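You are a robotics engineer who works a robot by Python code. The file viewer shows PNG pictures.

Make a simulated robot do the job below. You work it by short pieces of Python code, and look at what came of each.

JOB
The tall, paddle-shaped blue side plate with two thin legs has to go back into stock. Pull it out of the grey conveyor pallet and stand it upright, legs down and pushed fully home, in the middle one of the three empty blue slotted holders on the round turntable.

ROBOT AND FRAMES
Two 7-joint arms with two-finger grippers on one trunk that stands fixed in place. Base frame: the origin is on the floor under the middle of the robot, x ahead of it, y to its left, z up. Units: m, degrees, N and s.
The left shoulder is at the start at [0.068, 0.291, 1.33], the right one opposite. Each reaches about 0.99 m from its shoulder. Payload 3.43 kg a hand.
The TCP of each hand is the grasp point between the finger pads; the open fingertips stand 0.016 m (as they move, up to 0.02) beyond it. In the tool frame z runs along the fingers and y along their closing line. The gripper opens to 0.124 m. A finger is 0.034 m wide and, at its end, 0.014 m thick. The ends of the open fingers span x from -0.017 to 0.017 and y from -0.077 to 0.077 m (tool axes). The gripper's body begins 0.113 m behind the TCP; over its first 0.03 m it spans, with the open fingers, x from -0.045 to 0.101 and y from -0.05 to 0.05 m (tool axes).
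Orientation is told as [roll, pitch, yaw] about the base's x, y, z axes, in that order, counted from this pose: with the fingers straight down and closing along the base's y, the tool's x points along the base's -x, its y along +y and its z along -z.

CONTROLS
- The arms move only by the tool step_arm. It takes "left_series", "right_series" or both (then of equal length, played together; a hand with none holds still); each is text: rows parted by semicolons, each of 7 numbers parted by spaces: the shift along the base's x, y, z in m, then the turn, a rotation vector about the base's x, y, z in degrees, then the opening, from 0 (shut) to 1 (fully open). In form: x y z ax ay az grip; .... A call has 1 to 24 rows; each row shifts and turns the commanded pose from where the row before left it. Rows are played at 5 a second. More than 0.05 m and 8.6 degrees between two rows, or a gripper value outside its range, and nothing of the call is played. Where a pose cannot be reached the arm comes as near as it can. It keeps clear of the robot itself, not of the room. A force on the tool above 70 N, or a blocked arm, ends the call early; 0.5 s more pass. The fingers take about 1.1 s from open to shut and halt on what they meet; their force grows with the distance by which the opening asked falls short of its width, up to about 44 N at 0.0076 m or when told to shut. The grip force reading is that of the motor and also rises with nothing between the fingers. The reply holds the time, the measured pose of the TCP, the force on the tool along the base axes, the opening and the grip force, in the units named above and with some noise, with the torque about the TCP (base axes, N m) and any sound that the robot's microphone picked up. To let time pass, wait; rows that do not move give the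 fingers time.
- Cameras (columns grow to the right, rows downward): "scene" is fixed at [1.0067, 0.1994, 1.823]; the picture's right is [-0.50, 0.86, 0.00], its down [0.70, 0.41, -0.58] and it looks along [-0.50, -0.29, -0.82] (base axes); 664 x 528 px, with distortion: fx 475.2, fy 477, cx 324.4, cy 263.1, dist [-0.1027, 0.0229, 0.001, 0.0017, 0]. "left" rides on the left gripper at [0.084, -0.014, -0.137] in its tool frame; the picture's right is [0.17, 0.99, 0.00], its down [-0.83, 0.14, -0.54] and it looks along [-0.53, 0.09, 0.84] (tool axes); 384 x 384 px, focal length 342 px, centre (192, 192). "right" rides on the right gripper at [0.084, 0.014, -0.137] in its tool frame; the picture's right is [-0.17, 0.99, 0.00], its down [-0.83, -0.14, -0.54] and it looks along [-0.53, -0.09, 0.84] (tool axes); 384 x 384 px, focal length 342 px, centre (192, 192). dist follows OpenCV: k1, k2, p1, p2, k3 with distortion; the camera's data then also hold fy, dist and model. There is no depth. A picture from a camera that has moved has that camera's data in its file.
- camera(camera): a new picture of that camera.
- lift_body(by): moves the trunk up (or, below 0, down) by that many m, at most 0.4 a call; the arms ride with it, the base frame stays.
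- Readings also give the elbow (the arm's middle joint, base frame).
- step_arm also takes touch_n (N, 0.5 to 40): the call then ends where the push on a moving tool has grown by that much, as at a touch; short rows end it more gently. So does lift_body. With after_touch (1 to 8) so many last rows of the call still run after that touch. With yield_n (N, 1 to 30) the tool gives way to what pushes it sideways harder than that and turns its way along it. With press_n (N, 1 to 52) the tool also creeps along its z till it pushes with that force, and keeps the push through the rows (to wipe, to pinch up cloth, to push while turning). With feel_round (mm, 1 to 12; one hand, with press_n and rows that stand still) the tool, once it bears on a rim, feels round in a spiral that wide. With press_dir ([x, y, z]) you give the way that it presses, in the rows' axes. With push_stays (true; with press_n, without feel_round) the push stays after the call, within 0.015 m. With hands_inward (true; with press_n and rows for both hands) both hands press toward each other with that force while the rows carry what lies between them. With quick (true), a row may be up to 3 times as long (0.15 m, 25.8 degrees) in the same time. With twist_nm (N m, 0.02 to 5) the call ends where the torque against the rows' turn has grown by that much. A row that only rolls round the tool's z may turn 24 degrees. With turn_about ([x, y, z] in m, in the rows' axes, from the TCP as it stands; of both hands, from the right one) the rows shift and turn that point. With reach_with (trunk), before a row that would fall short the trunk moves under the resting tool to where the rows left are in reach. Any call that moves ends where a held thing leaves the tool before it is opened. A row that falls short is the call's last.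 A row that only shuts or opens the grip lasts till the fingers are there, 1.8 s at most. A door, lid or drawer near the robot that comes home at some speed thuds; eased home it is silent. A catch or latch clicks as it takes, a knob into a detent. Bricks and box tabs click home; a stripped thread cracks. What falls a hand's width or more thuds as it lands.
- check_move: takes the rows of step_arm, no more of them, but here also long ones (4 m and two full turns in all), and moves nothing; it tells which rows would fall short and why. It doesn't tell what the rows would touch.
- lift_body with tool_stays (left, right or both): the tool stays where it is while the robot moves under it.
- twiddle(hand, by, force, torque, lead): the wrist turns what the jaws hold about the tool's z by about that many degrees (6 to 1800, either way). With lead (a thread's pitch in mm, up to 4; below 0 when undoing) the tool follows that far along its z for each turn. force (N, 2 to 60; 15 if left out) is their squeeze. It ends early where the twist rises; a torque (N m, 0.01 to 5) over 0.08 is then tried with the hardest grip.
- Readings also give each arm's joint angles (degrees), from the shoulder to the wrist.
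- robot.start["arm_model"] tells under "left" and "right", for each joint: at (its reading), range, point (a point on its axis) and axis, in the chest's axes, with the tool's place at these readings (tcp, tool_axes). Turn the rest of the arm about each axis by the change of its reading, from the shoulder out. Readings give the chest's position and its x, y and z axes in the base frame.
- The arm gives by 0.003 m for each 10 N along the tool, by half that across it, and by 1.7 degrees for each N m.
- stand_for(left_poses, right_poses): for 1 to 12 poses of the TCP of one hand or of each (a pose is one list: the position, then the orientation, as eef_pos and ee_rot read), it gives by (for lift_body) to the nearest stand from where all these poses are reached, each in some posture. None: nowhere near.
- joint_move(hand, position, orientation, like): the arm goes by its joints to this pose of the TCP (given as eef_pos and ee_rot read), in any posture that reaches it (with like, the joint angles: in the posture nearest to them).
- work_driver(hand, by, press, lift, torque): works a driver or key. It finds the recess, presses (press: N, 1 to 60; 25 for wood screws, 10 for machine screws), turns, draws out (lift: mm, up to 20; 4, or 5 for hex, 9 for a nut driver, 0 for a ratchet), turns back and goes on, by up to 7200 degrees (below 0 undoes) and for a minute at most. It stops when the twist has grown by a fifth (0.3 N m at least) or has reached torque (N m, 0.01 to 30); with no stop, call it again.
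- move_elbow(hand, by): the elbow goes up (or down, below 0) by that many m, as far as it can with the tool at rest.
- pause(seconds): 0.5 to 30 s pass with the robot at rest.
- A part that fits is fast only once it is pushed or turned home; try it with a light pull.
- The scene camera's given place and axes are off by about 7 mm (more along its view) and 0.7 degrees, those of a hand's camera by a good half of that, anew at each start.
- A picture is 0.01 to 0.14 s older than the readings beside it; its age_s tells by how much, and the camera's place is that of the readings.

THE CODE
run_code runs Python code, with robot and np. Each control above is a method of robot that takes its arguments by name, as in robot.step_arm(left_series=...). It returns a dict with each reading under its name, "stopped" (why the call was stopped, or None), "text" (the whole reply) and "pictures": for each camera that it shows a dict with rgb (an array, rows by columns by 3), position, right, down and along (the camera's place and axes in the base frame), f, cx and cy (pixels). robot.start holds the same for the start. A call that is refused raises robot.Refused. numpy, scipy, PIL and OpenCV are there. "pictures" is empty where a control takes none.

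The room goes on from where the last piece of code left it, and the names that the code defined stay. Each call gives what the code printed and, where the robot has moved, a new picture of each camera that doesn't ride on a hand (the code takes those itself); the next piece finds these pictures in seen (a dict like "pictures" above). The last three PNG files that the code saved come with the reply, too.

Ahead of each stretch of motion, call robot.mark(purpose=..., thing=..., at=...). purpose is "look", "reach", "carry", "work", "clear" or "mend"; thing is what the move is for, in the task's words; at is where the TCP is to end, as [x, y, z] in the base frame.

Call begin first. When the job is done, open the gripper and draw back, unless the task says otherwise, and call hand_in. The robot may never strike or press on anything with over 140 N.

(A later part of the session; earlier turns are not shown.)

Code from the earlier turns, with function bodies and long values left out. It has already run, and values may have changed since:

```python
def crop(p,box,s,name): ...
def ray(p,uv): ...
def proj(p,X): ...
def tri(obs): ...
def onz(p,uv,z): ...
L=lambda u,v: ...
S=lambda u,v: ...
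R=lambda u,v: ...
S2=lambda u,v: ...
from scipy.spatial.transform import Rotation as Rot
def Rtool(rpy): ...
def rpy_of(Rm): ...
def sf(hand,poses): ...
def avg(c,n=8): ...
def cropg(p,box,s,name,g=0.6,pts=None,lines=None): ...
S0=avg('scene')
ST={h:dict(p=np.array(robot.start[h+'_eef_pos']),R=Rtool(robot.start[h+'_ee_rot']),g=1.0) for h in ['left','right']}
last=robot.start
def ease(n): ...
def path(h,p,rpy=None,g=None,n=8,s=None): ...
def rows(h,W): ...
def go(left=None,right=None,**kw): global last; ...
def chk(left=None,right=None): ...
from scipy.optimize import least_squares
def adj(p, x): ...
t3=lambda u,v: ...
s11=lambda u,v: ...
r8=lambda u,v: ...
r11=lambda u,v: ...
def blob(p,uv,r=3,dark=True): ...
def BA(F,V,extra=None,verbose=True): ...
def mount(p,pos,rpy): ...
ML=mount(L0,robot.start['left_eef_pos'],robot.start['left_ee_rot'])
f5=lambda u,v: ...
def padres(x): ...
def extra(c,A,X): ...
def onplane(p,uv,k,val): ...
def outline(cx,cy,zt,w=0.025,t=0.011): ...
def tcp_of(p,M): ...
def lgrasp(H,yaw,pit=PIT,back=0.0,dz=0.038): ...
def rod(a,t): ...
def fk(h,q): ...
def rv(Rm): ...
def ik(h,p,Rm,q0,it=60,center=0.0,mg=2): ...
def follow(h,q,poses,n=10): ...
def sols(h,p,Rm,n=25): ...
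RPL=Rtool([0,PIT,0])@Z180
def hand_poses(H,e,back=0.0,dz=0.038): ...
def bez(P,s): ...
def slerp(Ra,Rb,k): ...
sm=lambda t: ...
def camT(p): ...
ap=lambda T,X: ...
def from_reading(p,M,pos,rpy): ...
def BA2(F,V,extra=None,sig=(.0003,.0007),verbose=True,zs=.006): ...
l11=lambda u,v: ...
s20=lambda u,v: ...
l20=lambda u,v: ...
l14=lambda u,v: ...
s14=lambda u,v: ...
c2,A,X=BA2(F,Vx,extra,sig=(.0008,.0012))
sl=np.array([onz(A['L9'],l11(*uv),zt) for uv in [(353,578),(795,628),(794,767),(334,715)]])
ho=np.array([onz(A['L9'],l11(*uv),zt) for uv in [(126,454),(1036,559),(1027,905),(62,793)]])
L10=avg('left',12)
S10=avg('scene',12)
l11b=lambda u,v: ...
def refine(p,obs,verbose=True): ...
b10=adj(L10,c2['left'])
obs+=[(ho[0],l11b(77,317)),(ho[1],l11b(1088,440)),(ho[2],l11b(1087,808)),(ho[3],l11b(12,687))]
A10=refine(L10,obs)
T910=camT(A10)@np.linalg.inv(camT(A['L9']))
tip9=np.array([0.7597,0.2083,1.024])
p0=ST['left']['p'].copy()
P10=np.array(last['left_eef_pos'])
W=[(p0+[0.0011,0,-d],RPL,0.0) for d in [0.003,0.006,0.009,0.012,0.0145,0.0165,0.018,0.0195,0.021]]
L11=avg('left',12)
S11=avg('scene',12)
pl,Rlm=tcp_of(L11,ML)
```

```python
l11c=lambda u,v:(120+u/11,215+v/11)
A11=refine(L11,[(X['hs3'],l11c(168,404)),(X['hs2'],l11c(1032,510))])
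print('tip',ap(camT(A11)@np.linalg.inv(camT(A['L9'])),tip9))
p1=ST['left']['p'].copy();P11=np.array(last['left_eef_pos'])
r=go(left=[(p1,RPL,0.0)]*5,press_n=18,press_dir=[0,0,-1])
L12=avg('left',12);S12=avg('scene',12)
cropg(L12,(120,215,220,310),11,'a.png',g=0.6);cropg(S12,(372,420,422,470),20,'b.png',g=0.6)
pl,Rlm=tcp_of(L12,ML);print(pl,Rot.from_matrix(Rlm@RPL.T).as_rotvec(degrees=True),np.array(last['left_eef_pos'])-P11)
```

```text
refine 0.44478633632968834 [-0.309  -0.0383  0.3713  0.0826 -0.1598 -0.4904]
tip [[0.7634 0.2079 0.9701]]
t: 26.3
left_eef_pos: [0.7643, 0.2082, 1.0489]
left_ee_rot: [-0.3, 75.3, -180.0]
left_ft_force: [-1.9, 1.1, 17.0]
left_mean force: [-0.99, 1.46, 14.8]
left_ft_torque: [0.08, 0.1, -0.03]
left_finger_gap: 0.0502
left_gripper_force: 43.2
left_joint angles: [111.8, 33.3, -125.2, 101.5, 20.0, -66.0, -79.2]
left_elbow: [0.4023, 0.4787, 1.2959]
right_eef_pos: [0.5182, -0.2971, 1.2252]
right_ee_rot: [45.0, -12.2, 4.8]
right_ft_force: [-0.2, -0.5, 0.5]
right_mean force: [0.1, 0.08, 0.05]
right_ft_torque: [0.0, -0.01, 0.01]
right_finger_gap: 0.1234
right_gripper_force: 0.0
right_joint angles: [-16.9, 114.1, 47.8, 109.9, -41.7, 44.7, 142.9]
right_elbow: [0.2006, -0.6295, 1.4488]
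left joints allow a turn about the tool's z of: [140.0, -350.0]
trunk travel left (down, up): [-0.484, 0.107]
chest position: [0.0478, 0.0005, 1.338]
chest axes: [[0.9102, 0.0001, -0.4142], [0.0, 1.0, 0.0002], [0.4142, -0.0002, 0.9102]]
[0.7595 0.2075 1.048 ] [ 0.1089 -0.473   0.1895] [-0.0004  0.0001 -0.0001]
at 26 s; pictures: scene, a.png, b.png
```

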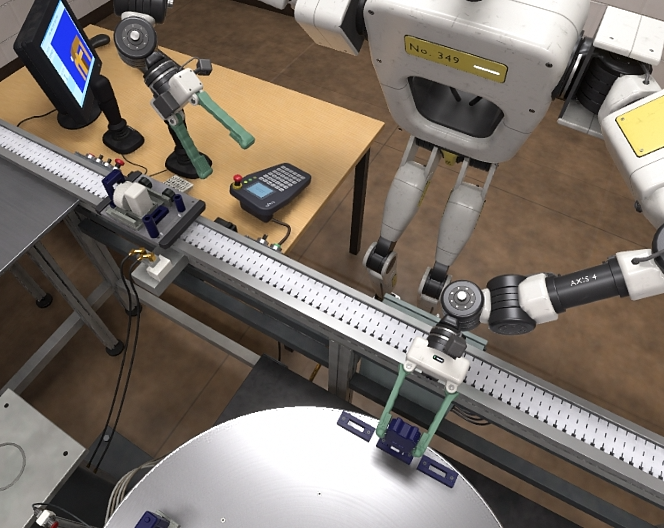

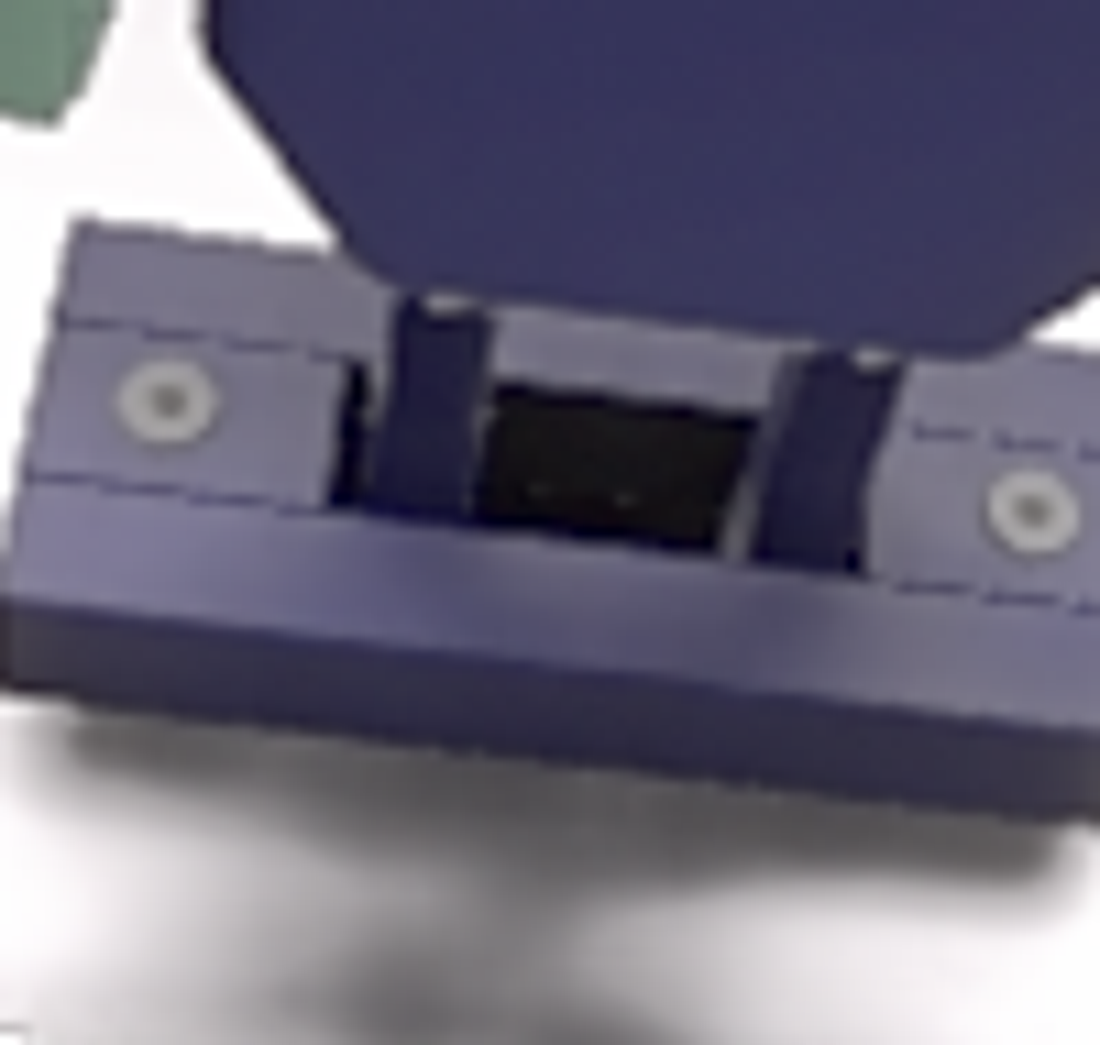

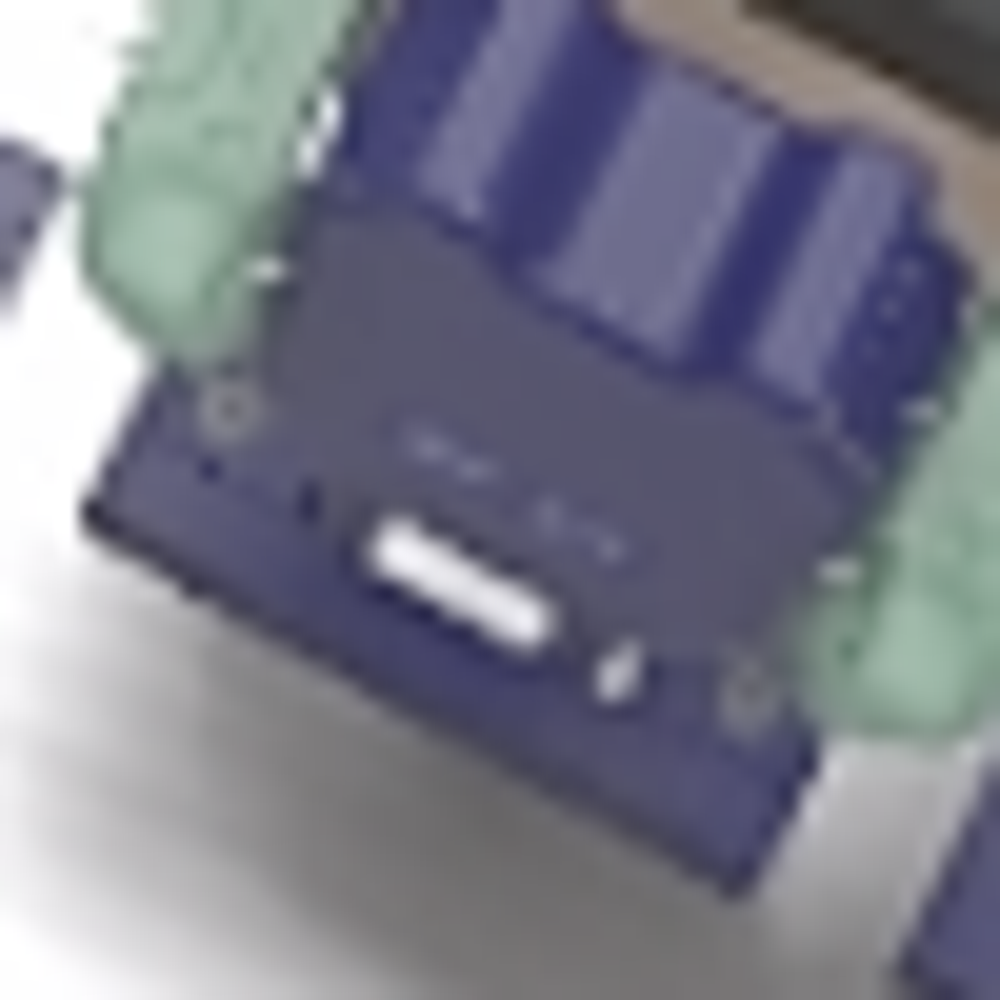

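```python
r=robot.pause(seconds=0.5);last=r
print({k:v for k,v in r.items() if k.startswith('left')})
```

```text
{'left_eef_pos': [0.7643, 0.2082, 1.0489], 'left_ee_rot': [-0.2, 75.3, -179.9], 'left_ft_force': [-0.5, 0.7, 17.4], 'left_mean force': [-0.94, 1.4, 17.52], 'left_ft_torque': [0.08, 0.09, 0.0], 'left_finger_gap': 0.0502, 'left_gripper_force': 43.3, 'left_joint angles': [111.9, 33.3, -125.2, 101.5, 20.0, -66.0, -79.2], 'left_elbow': [0.4033, 0.4762, 1.2962]}
at 27 s; pictures: scene
```

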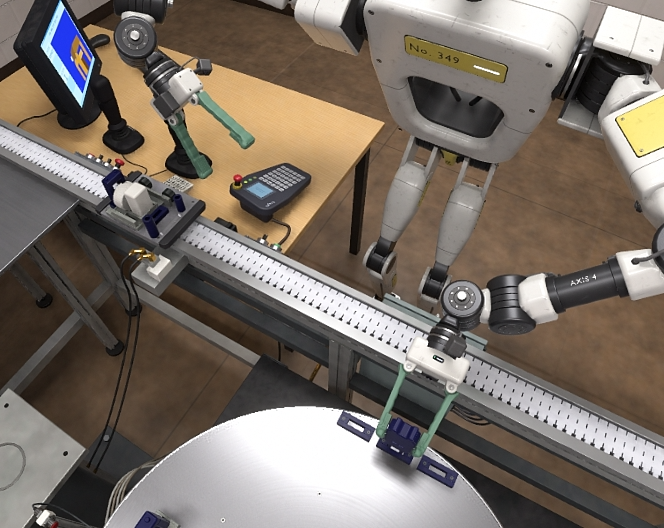

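```python
r=go(left=[(p1,RPL,0.0)]*4,press_n=2,press_dir=[0,0,-1])
L13=avg('left',8)
pl,Rlm=tcp_of(L13,ML);print(pl,Rot.from_matrix(Rlm@RPL.T).as_rotvec(degrees=True),np.array(last['left_eef_pos'])-P11)
cropg(L13,(120,215,220,310),11,'a.png',g=0.6)
```

```text
t: 27.8
left_eef_pos: [0.7648, 0.208, 1.0489]
left_ee_rot: [-0.6, 75.2, 179.6]
left_ft_force: [0.9, 0.5, 1.5]
left_mean force: [0.3, 0.69, 5.26]
left_ft_torque: [-0.01, 0.0, 0.0]
left_finger_gap: 0.0502
left_gripper_force: 43.9
left_joint angles: [111.8, 33.7, -124.5, 101.9, 19.0, -65.9, -79.1]
left_elbow: [0.4022, 0.4799, 1.2974]
right_eef_pos: [0.5203, -0.2972, 1.2242]
right_ee_rot: [45.0, -12.2, 4.8]
right_ft_force: [-0.8, -0.3, -0.8]
right_mean force: [0.18, 0.16, -0.05]
right_ft_torque: [0.0, 0.03, 0.02]
right_finger_gap: 0.1234
right_gripper_force: 0.0
right_joint angles: [-16.8, 114.1, 47.8, 109.9, -41.7, 44.8, 142.9]
right_elbow: [0.2016, -0.6315, 1.4496]
left joints allow a turn about the tool's z of: [140.0, -350.0]
trunk travel left (down, up): [-0.484, 0.107]
chest position: [0.0506, -0.0002, 1.3384]
chest axes: [[0.9095, 0.0, -0.4158], [0.0, 1.0, 0.0], [0.4158, 0.0, 0.9095]]
[0.7602 0.2069 1.049 ] [ 0.1561 -0.1053 -0.0135] [ 0.0001 -0.0001 -0.0001]
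at 28 s; pictures: scene, a.png
```

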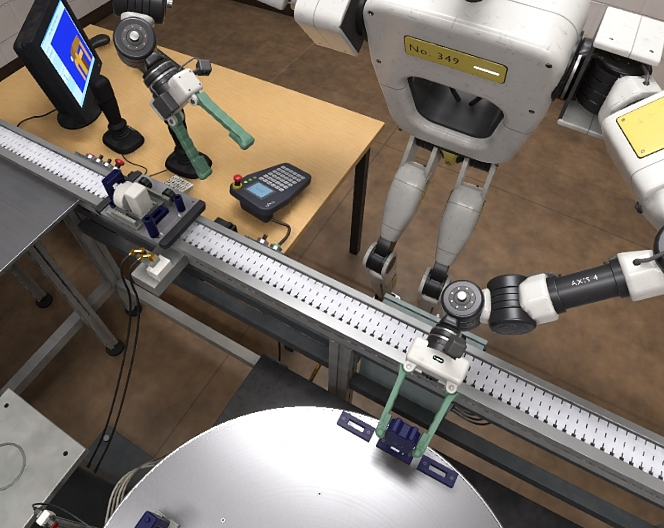

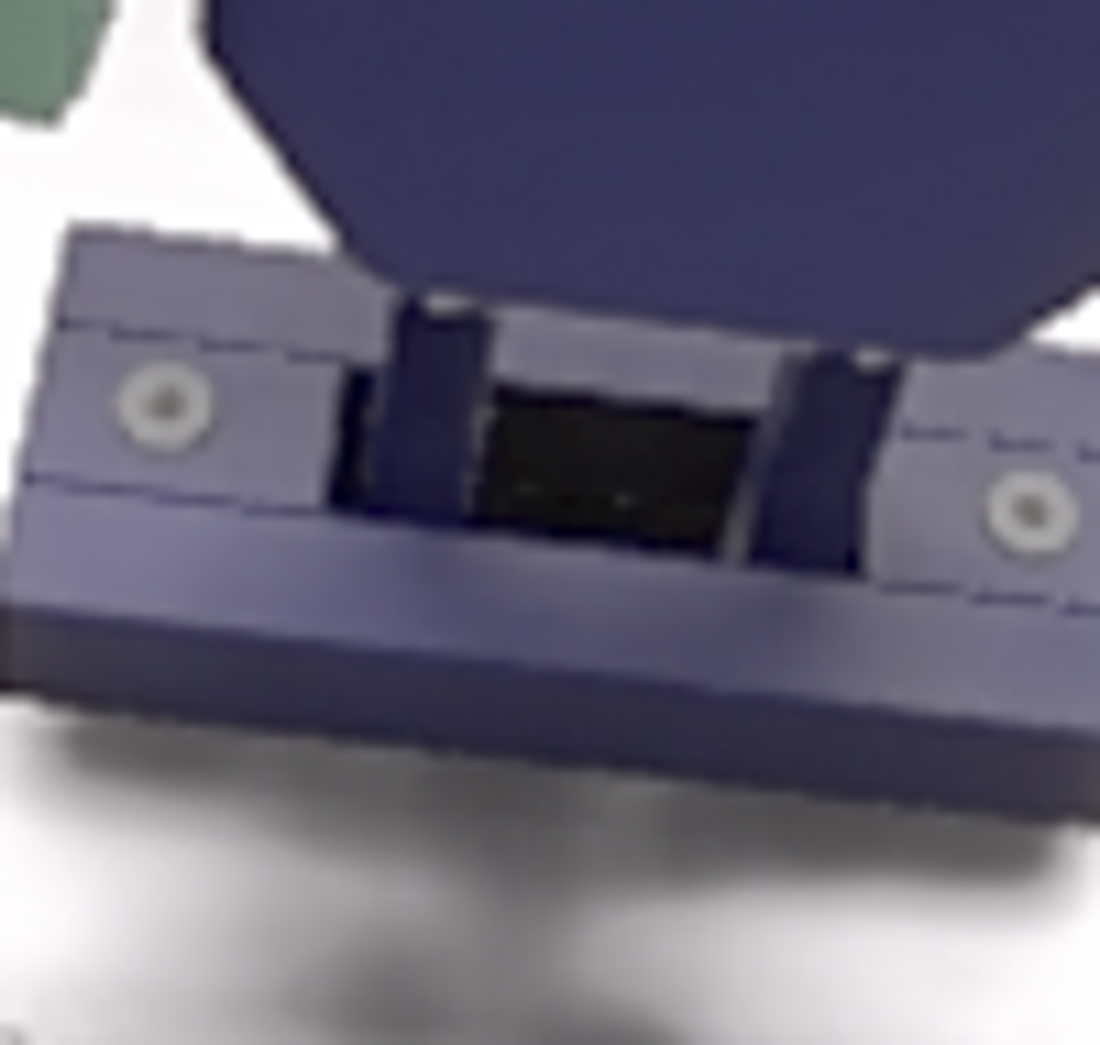

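```python
pe=p1+[-0.12,0,0.07]
robot.mark(purpose='clear',thing='blue side plate (let go and draw back)',at=list(pe))
r=go(left=[(p1,RPL,g) for g in [0.38,0.42,0.47,0.56,0.68]])
L14=avg('left',8);S14=avg('scene',8)
cropg({'rgbf':np.concatenate([L13['rgbf'][70:310,100:290],L14['rgbf'][70:310,100:290]],1)},(0,0,380,240),3,'a.png',g=0.6)
cropg(S14,(372,410,432,470),16,'b.png',g=0.6)
```

```text
t: 29.4
left_eef_pos: [0.7647, 0.2078, 1.0488]
left_ee_rot: [-0.6, 75.2, 179.5]
left_ft_force: [-1.0, 1.1, 0.3]
left_mean force: [0.41, -0.26, -0.02]
left_ft_torque: [0.01, 0.0, -0.01]
left_finger_gap: 0.0843
left_gripper_force: 0.1
left_joint angles: [111.9, 33.6, -124.7, 101.9, 19.2, -65.9, -79.2]
left_elbow: [0.4039, 0.4807, 1.2924]
right_eef_pos: [0.5203, -0.2971, 1.2238]
right_ee_rot: [45.0, -12.2, 4.8]
right_ft_force: [0.7, 0.4, -0.1]
right_mean force: [-0.14, -0.09, 0.0]
right_ft_torque: [-0.02, -0.01, 0.01]
right_finger_gap: 0.1234
right_gripper_force: 0.0
right_joint angles: [-16.8, 114.1, 47.8, 109.9, -41.7, 44.8, 142.9]
right_elbow: [0.2016, -0.6315, 1.4496]
left joints allow a turn about the tool's z of: [140.0, -350.0]
trunk travel left (down, up): [-0.484, 0.107]
chest position: [0.0507, -0.0001, 1.3385]
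chest axes: [[0.9095, 0.0, -0.4157], [0.0, 1.0, 0.0], [0.4157, 0.0, 0.9095]]
at 29 s; pictures: scene, a.png, b.png
```

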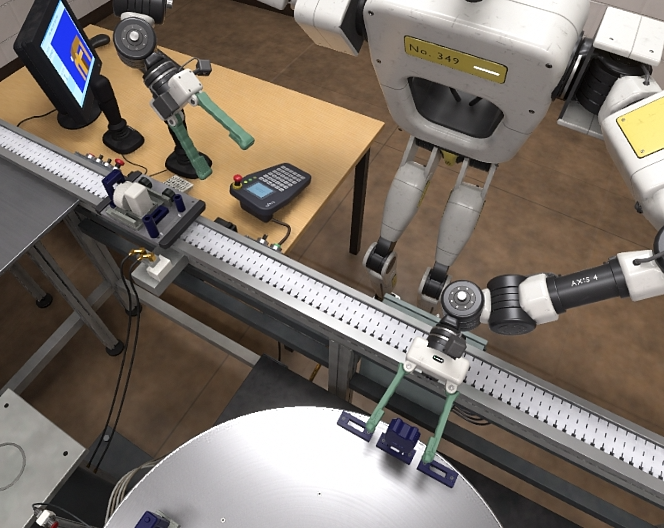

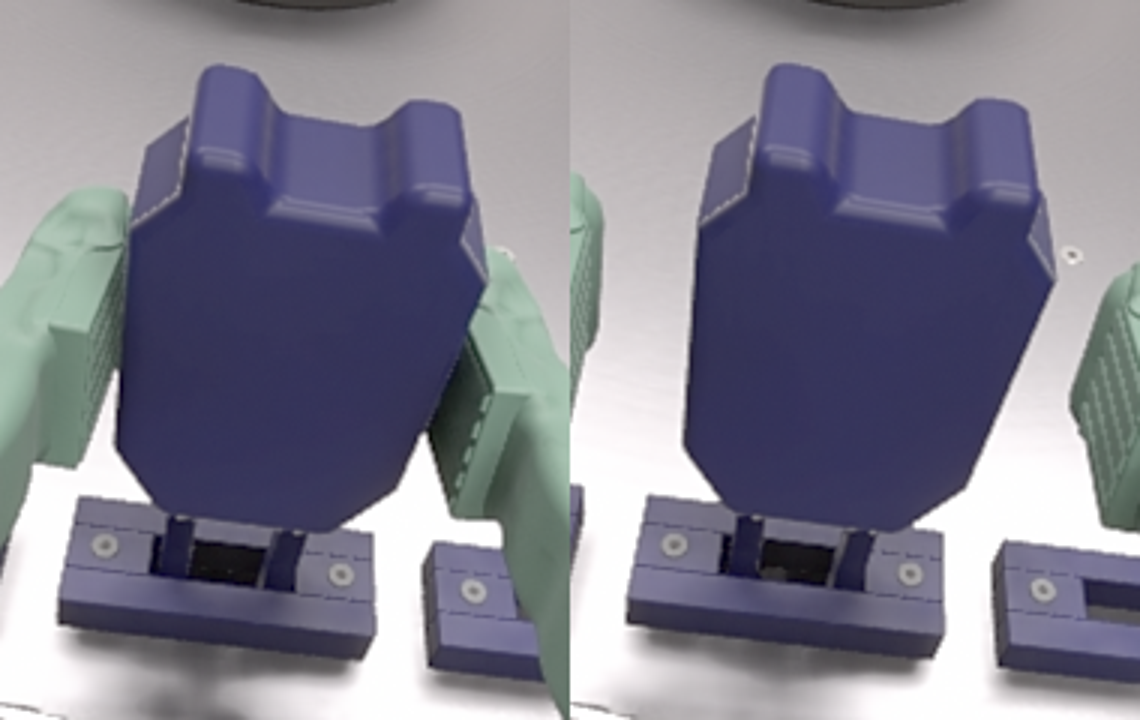

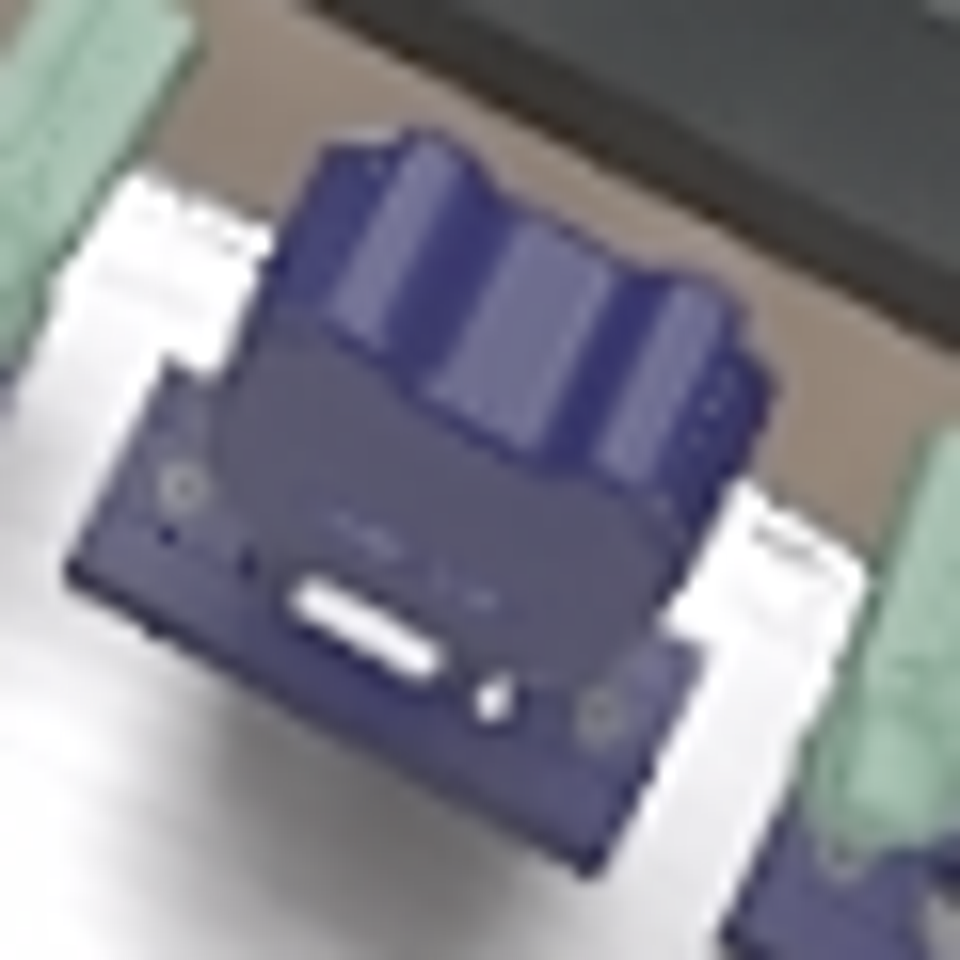

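```python
pe=p1+[-0.12,0,0.06]
W=path('left',pe,g=1.0,n=8)
r=chk(left=W);assert 'every row' in r['text']
robot.mark(purpose='clear',thing='blue side plate (draw back)',at=list(pe))
go(left=W)
L15=avg('left',8);S15=avg('scene',8);R15=avg('right',8)
cropg(L15,(0,0,384,384),3,'a.png',g=0.7)
cropg({'rgbf':np.concatenate([S0['rgbf'][150:270,85:215],S15['rgbf'][150:270,85:215]],1)},(0,0,260,120),5,'b.png',g=0.7)
u,v=proj(adj(R15,c2['right']),[0.763,0.208,1.03])[0];u=int(np.clip(u,60,324));v=int(np.clip(v,60,324))
cropg(R15,(u-60,v-60,u+60,v+60),8,'c.png',g=0.7,lines=[proj(adj(R15,c2['right']),[[0.7627,0.2084,0.97],[0.7627,0.2084,1.12]])])
```

```text
every row is in reach
t: 31.5
left_eef_pos: [0.644, 0.207, 1.1076]
left_ee_rot: [0.0, 74.8, 179.8]
left_ft_force: [0.1, 0.0, 0.2]
left_ft_torque: [-0.01, -0.01, 0.01]
left_finger_gap: 0.1222
left_gripper_force: 0.2
left_joint angles: [132.9, 29.2, -147.0, 127.6, 23.2, -83.8, -66.0]
left_elbow: [0.4024, 0.4633, 1.4128]
right_eef_pos: [0.5204, -0.2955, 1.224]
right_ee_rot: [45.0, -12.2, 4.8]
right_ft_force: [0.0, -0.7, 0.4]
right_ft_torque: [0.05, 0.02, 0.01]
right_finger_gap: 0.1234
right_gripper_force: 0.1
right_joint angles: [-17.1, 114.2, 47.7, 109.8, -41.6, 44.7, 142.8]
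right_elbow: [0.2016, -0.6315, 1.4496]
left joints allow a turn about the tool's z of: [170.0, -240.0]
trunk travel left (down, up): [-0.484, 0.107]
chest position: [0.0497, 0.0007, 1.3386]
chest axes: [[0.9101, -0.0001, -0.4144], [0.0, 1.0, -0.0003], [0.4144, 0.0003, 0.9101]]
at 31 s; pictures: scene, a.png, b.png, c.png
```

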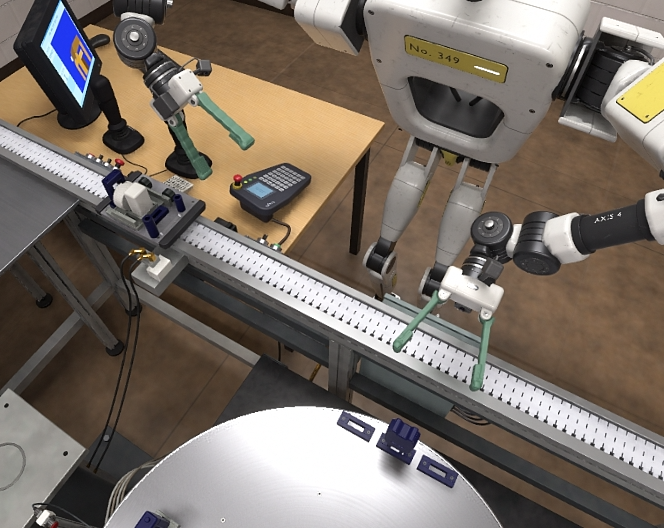

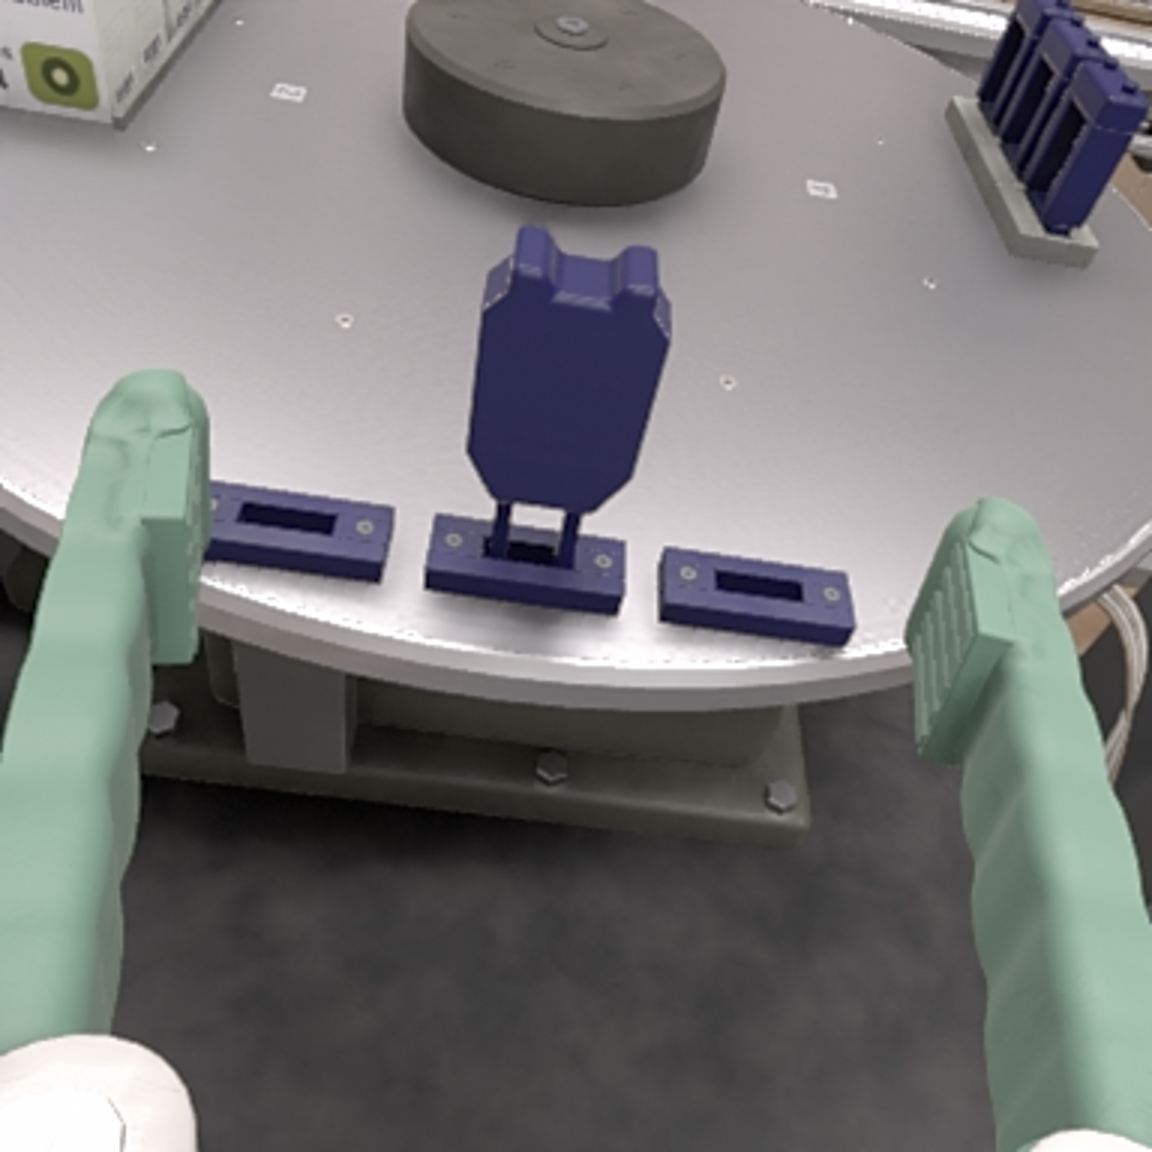

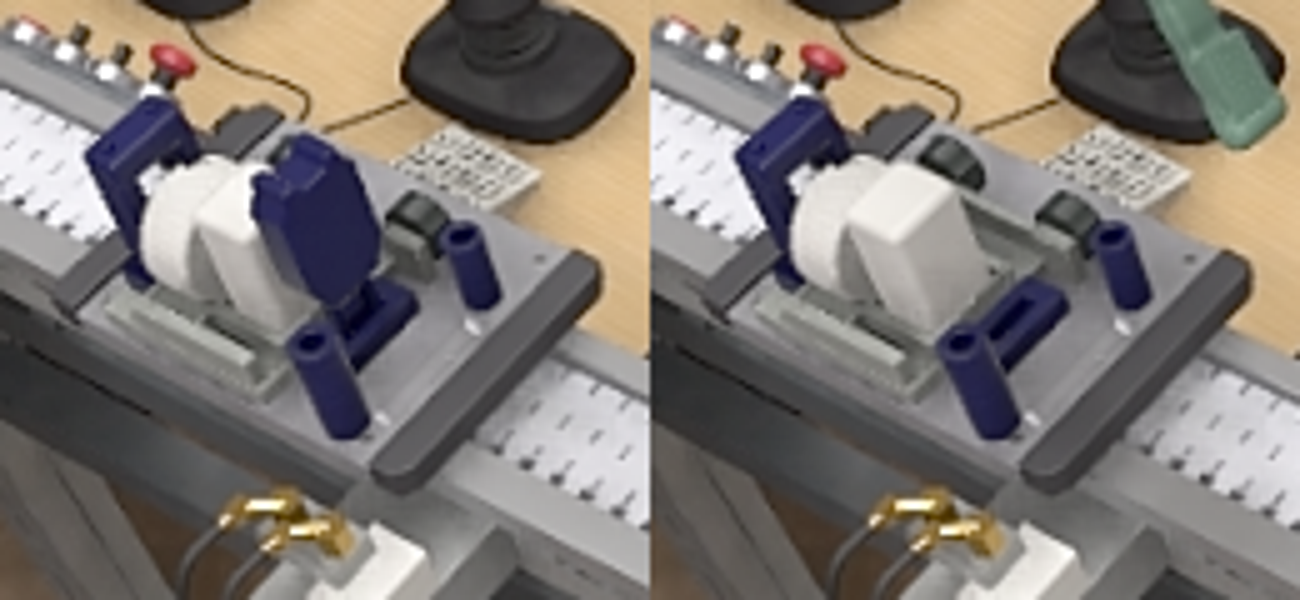

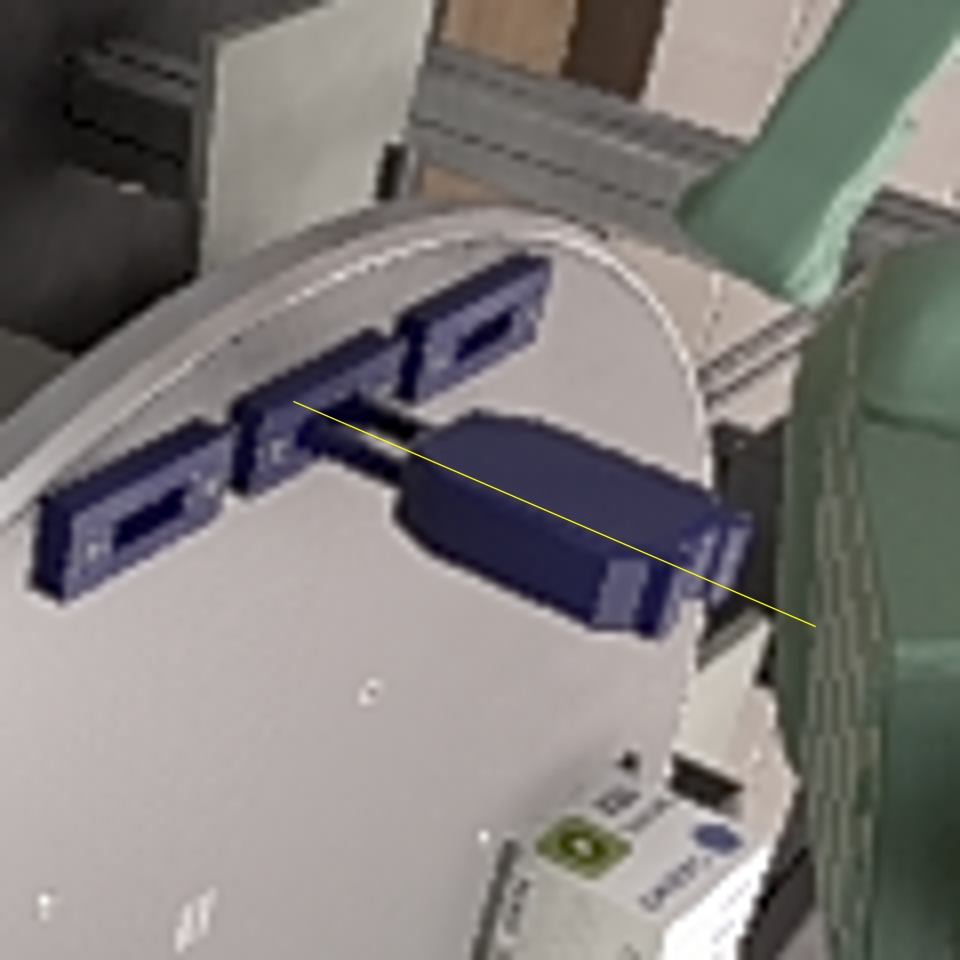

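Request:
hand_in()

```text
Handed in.
```

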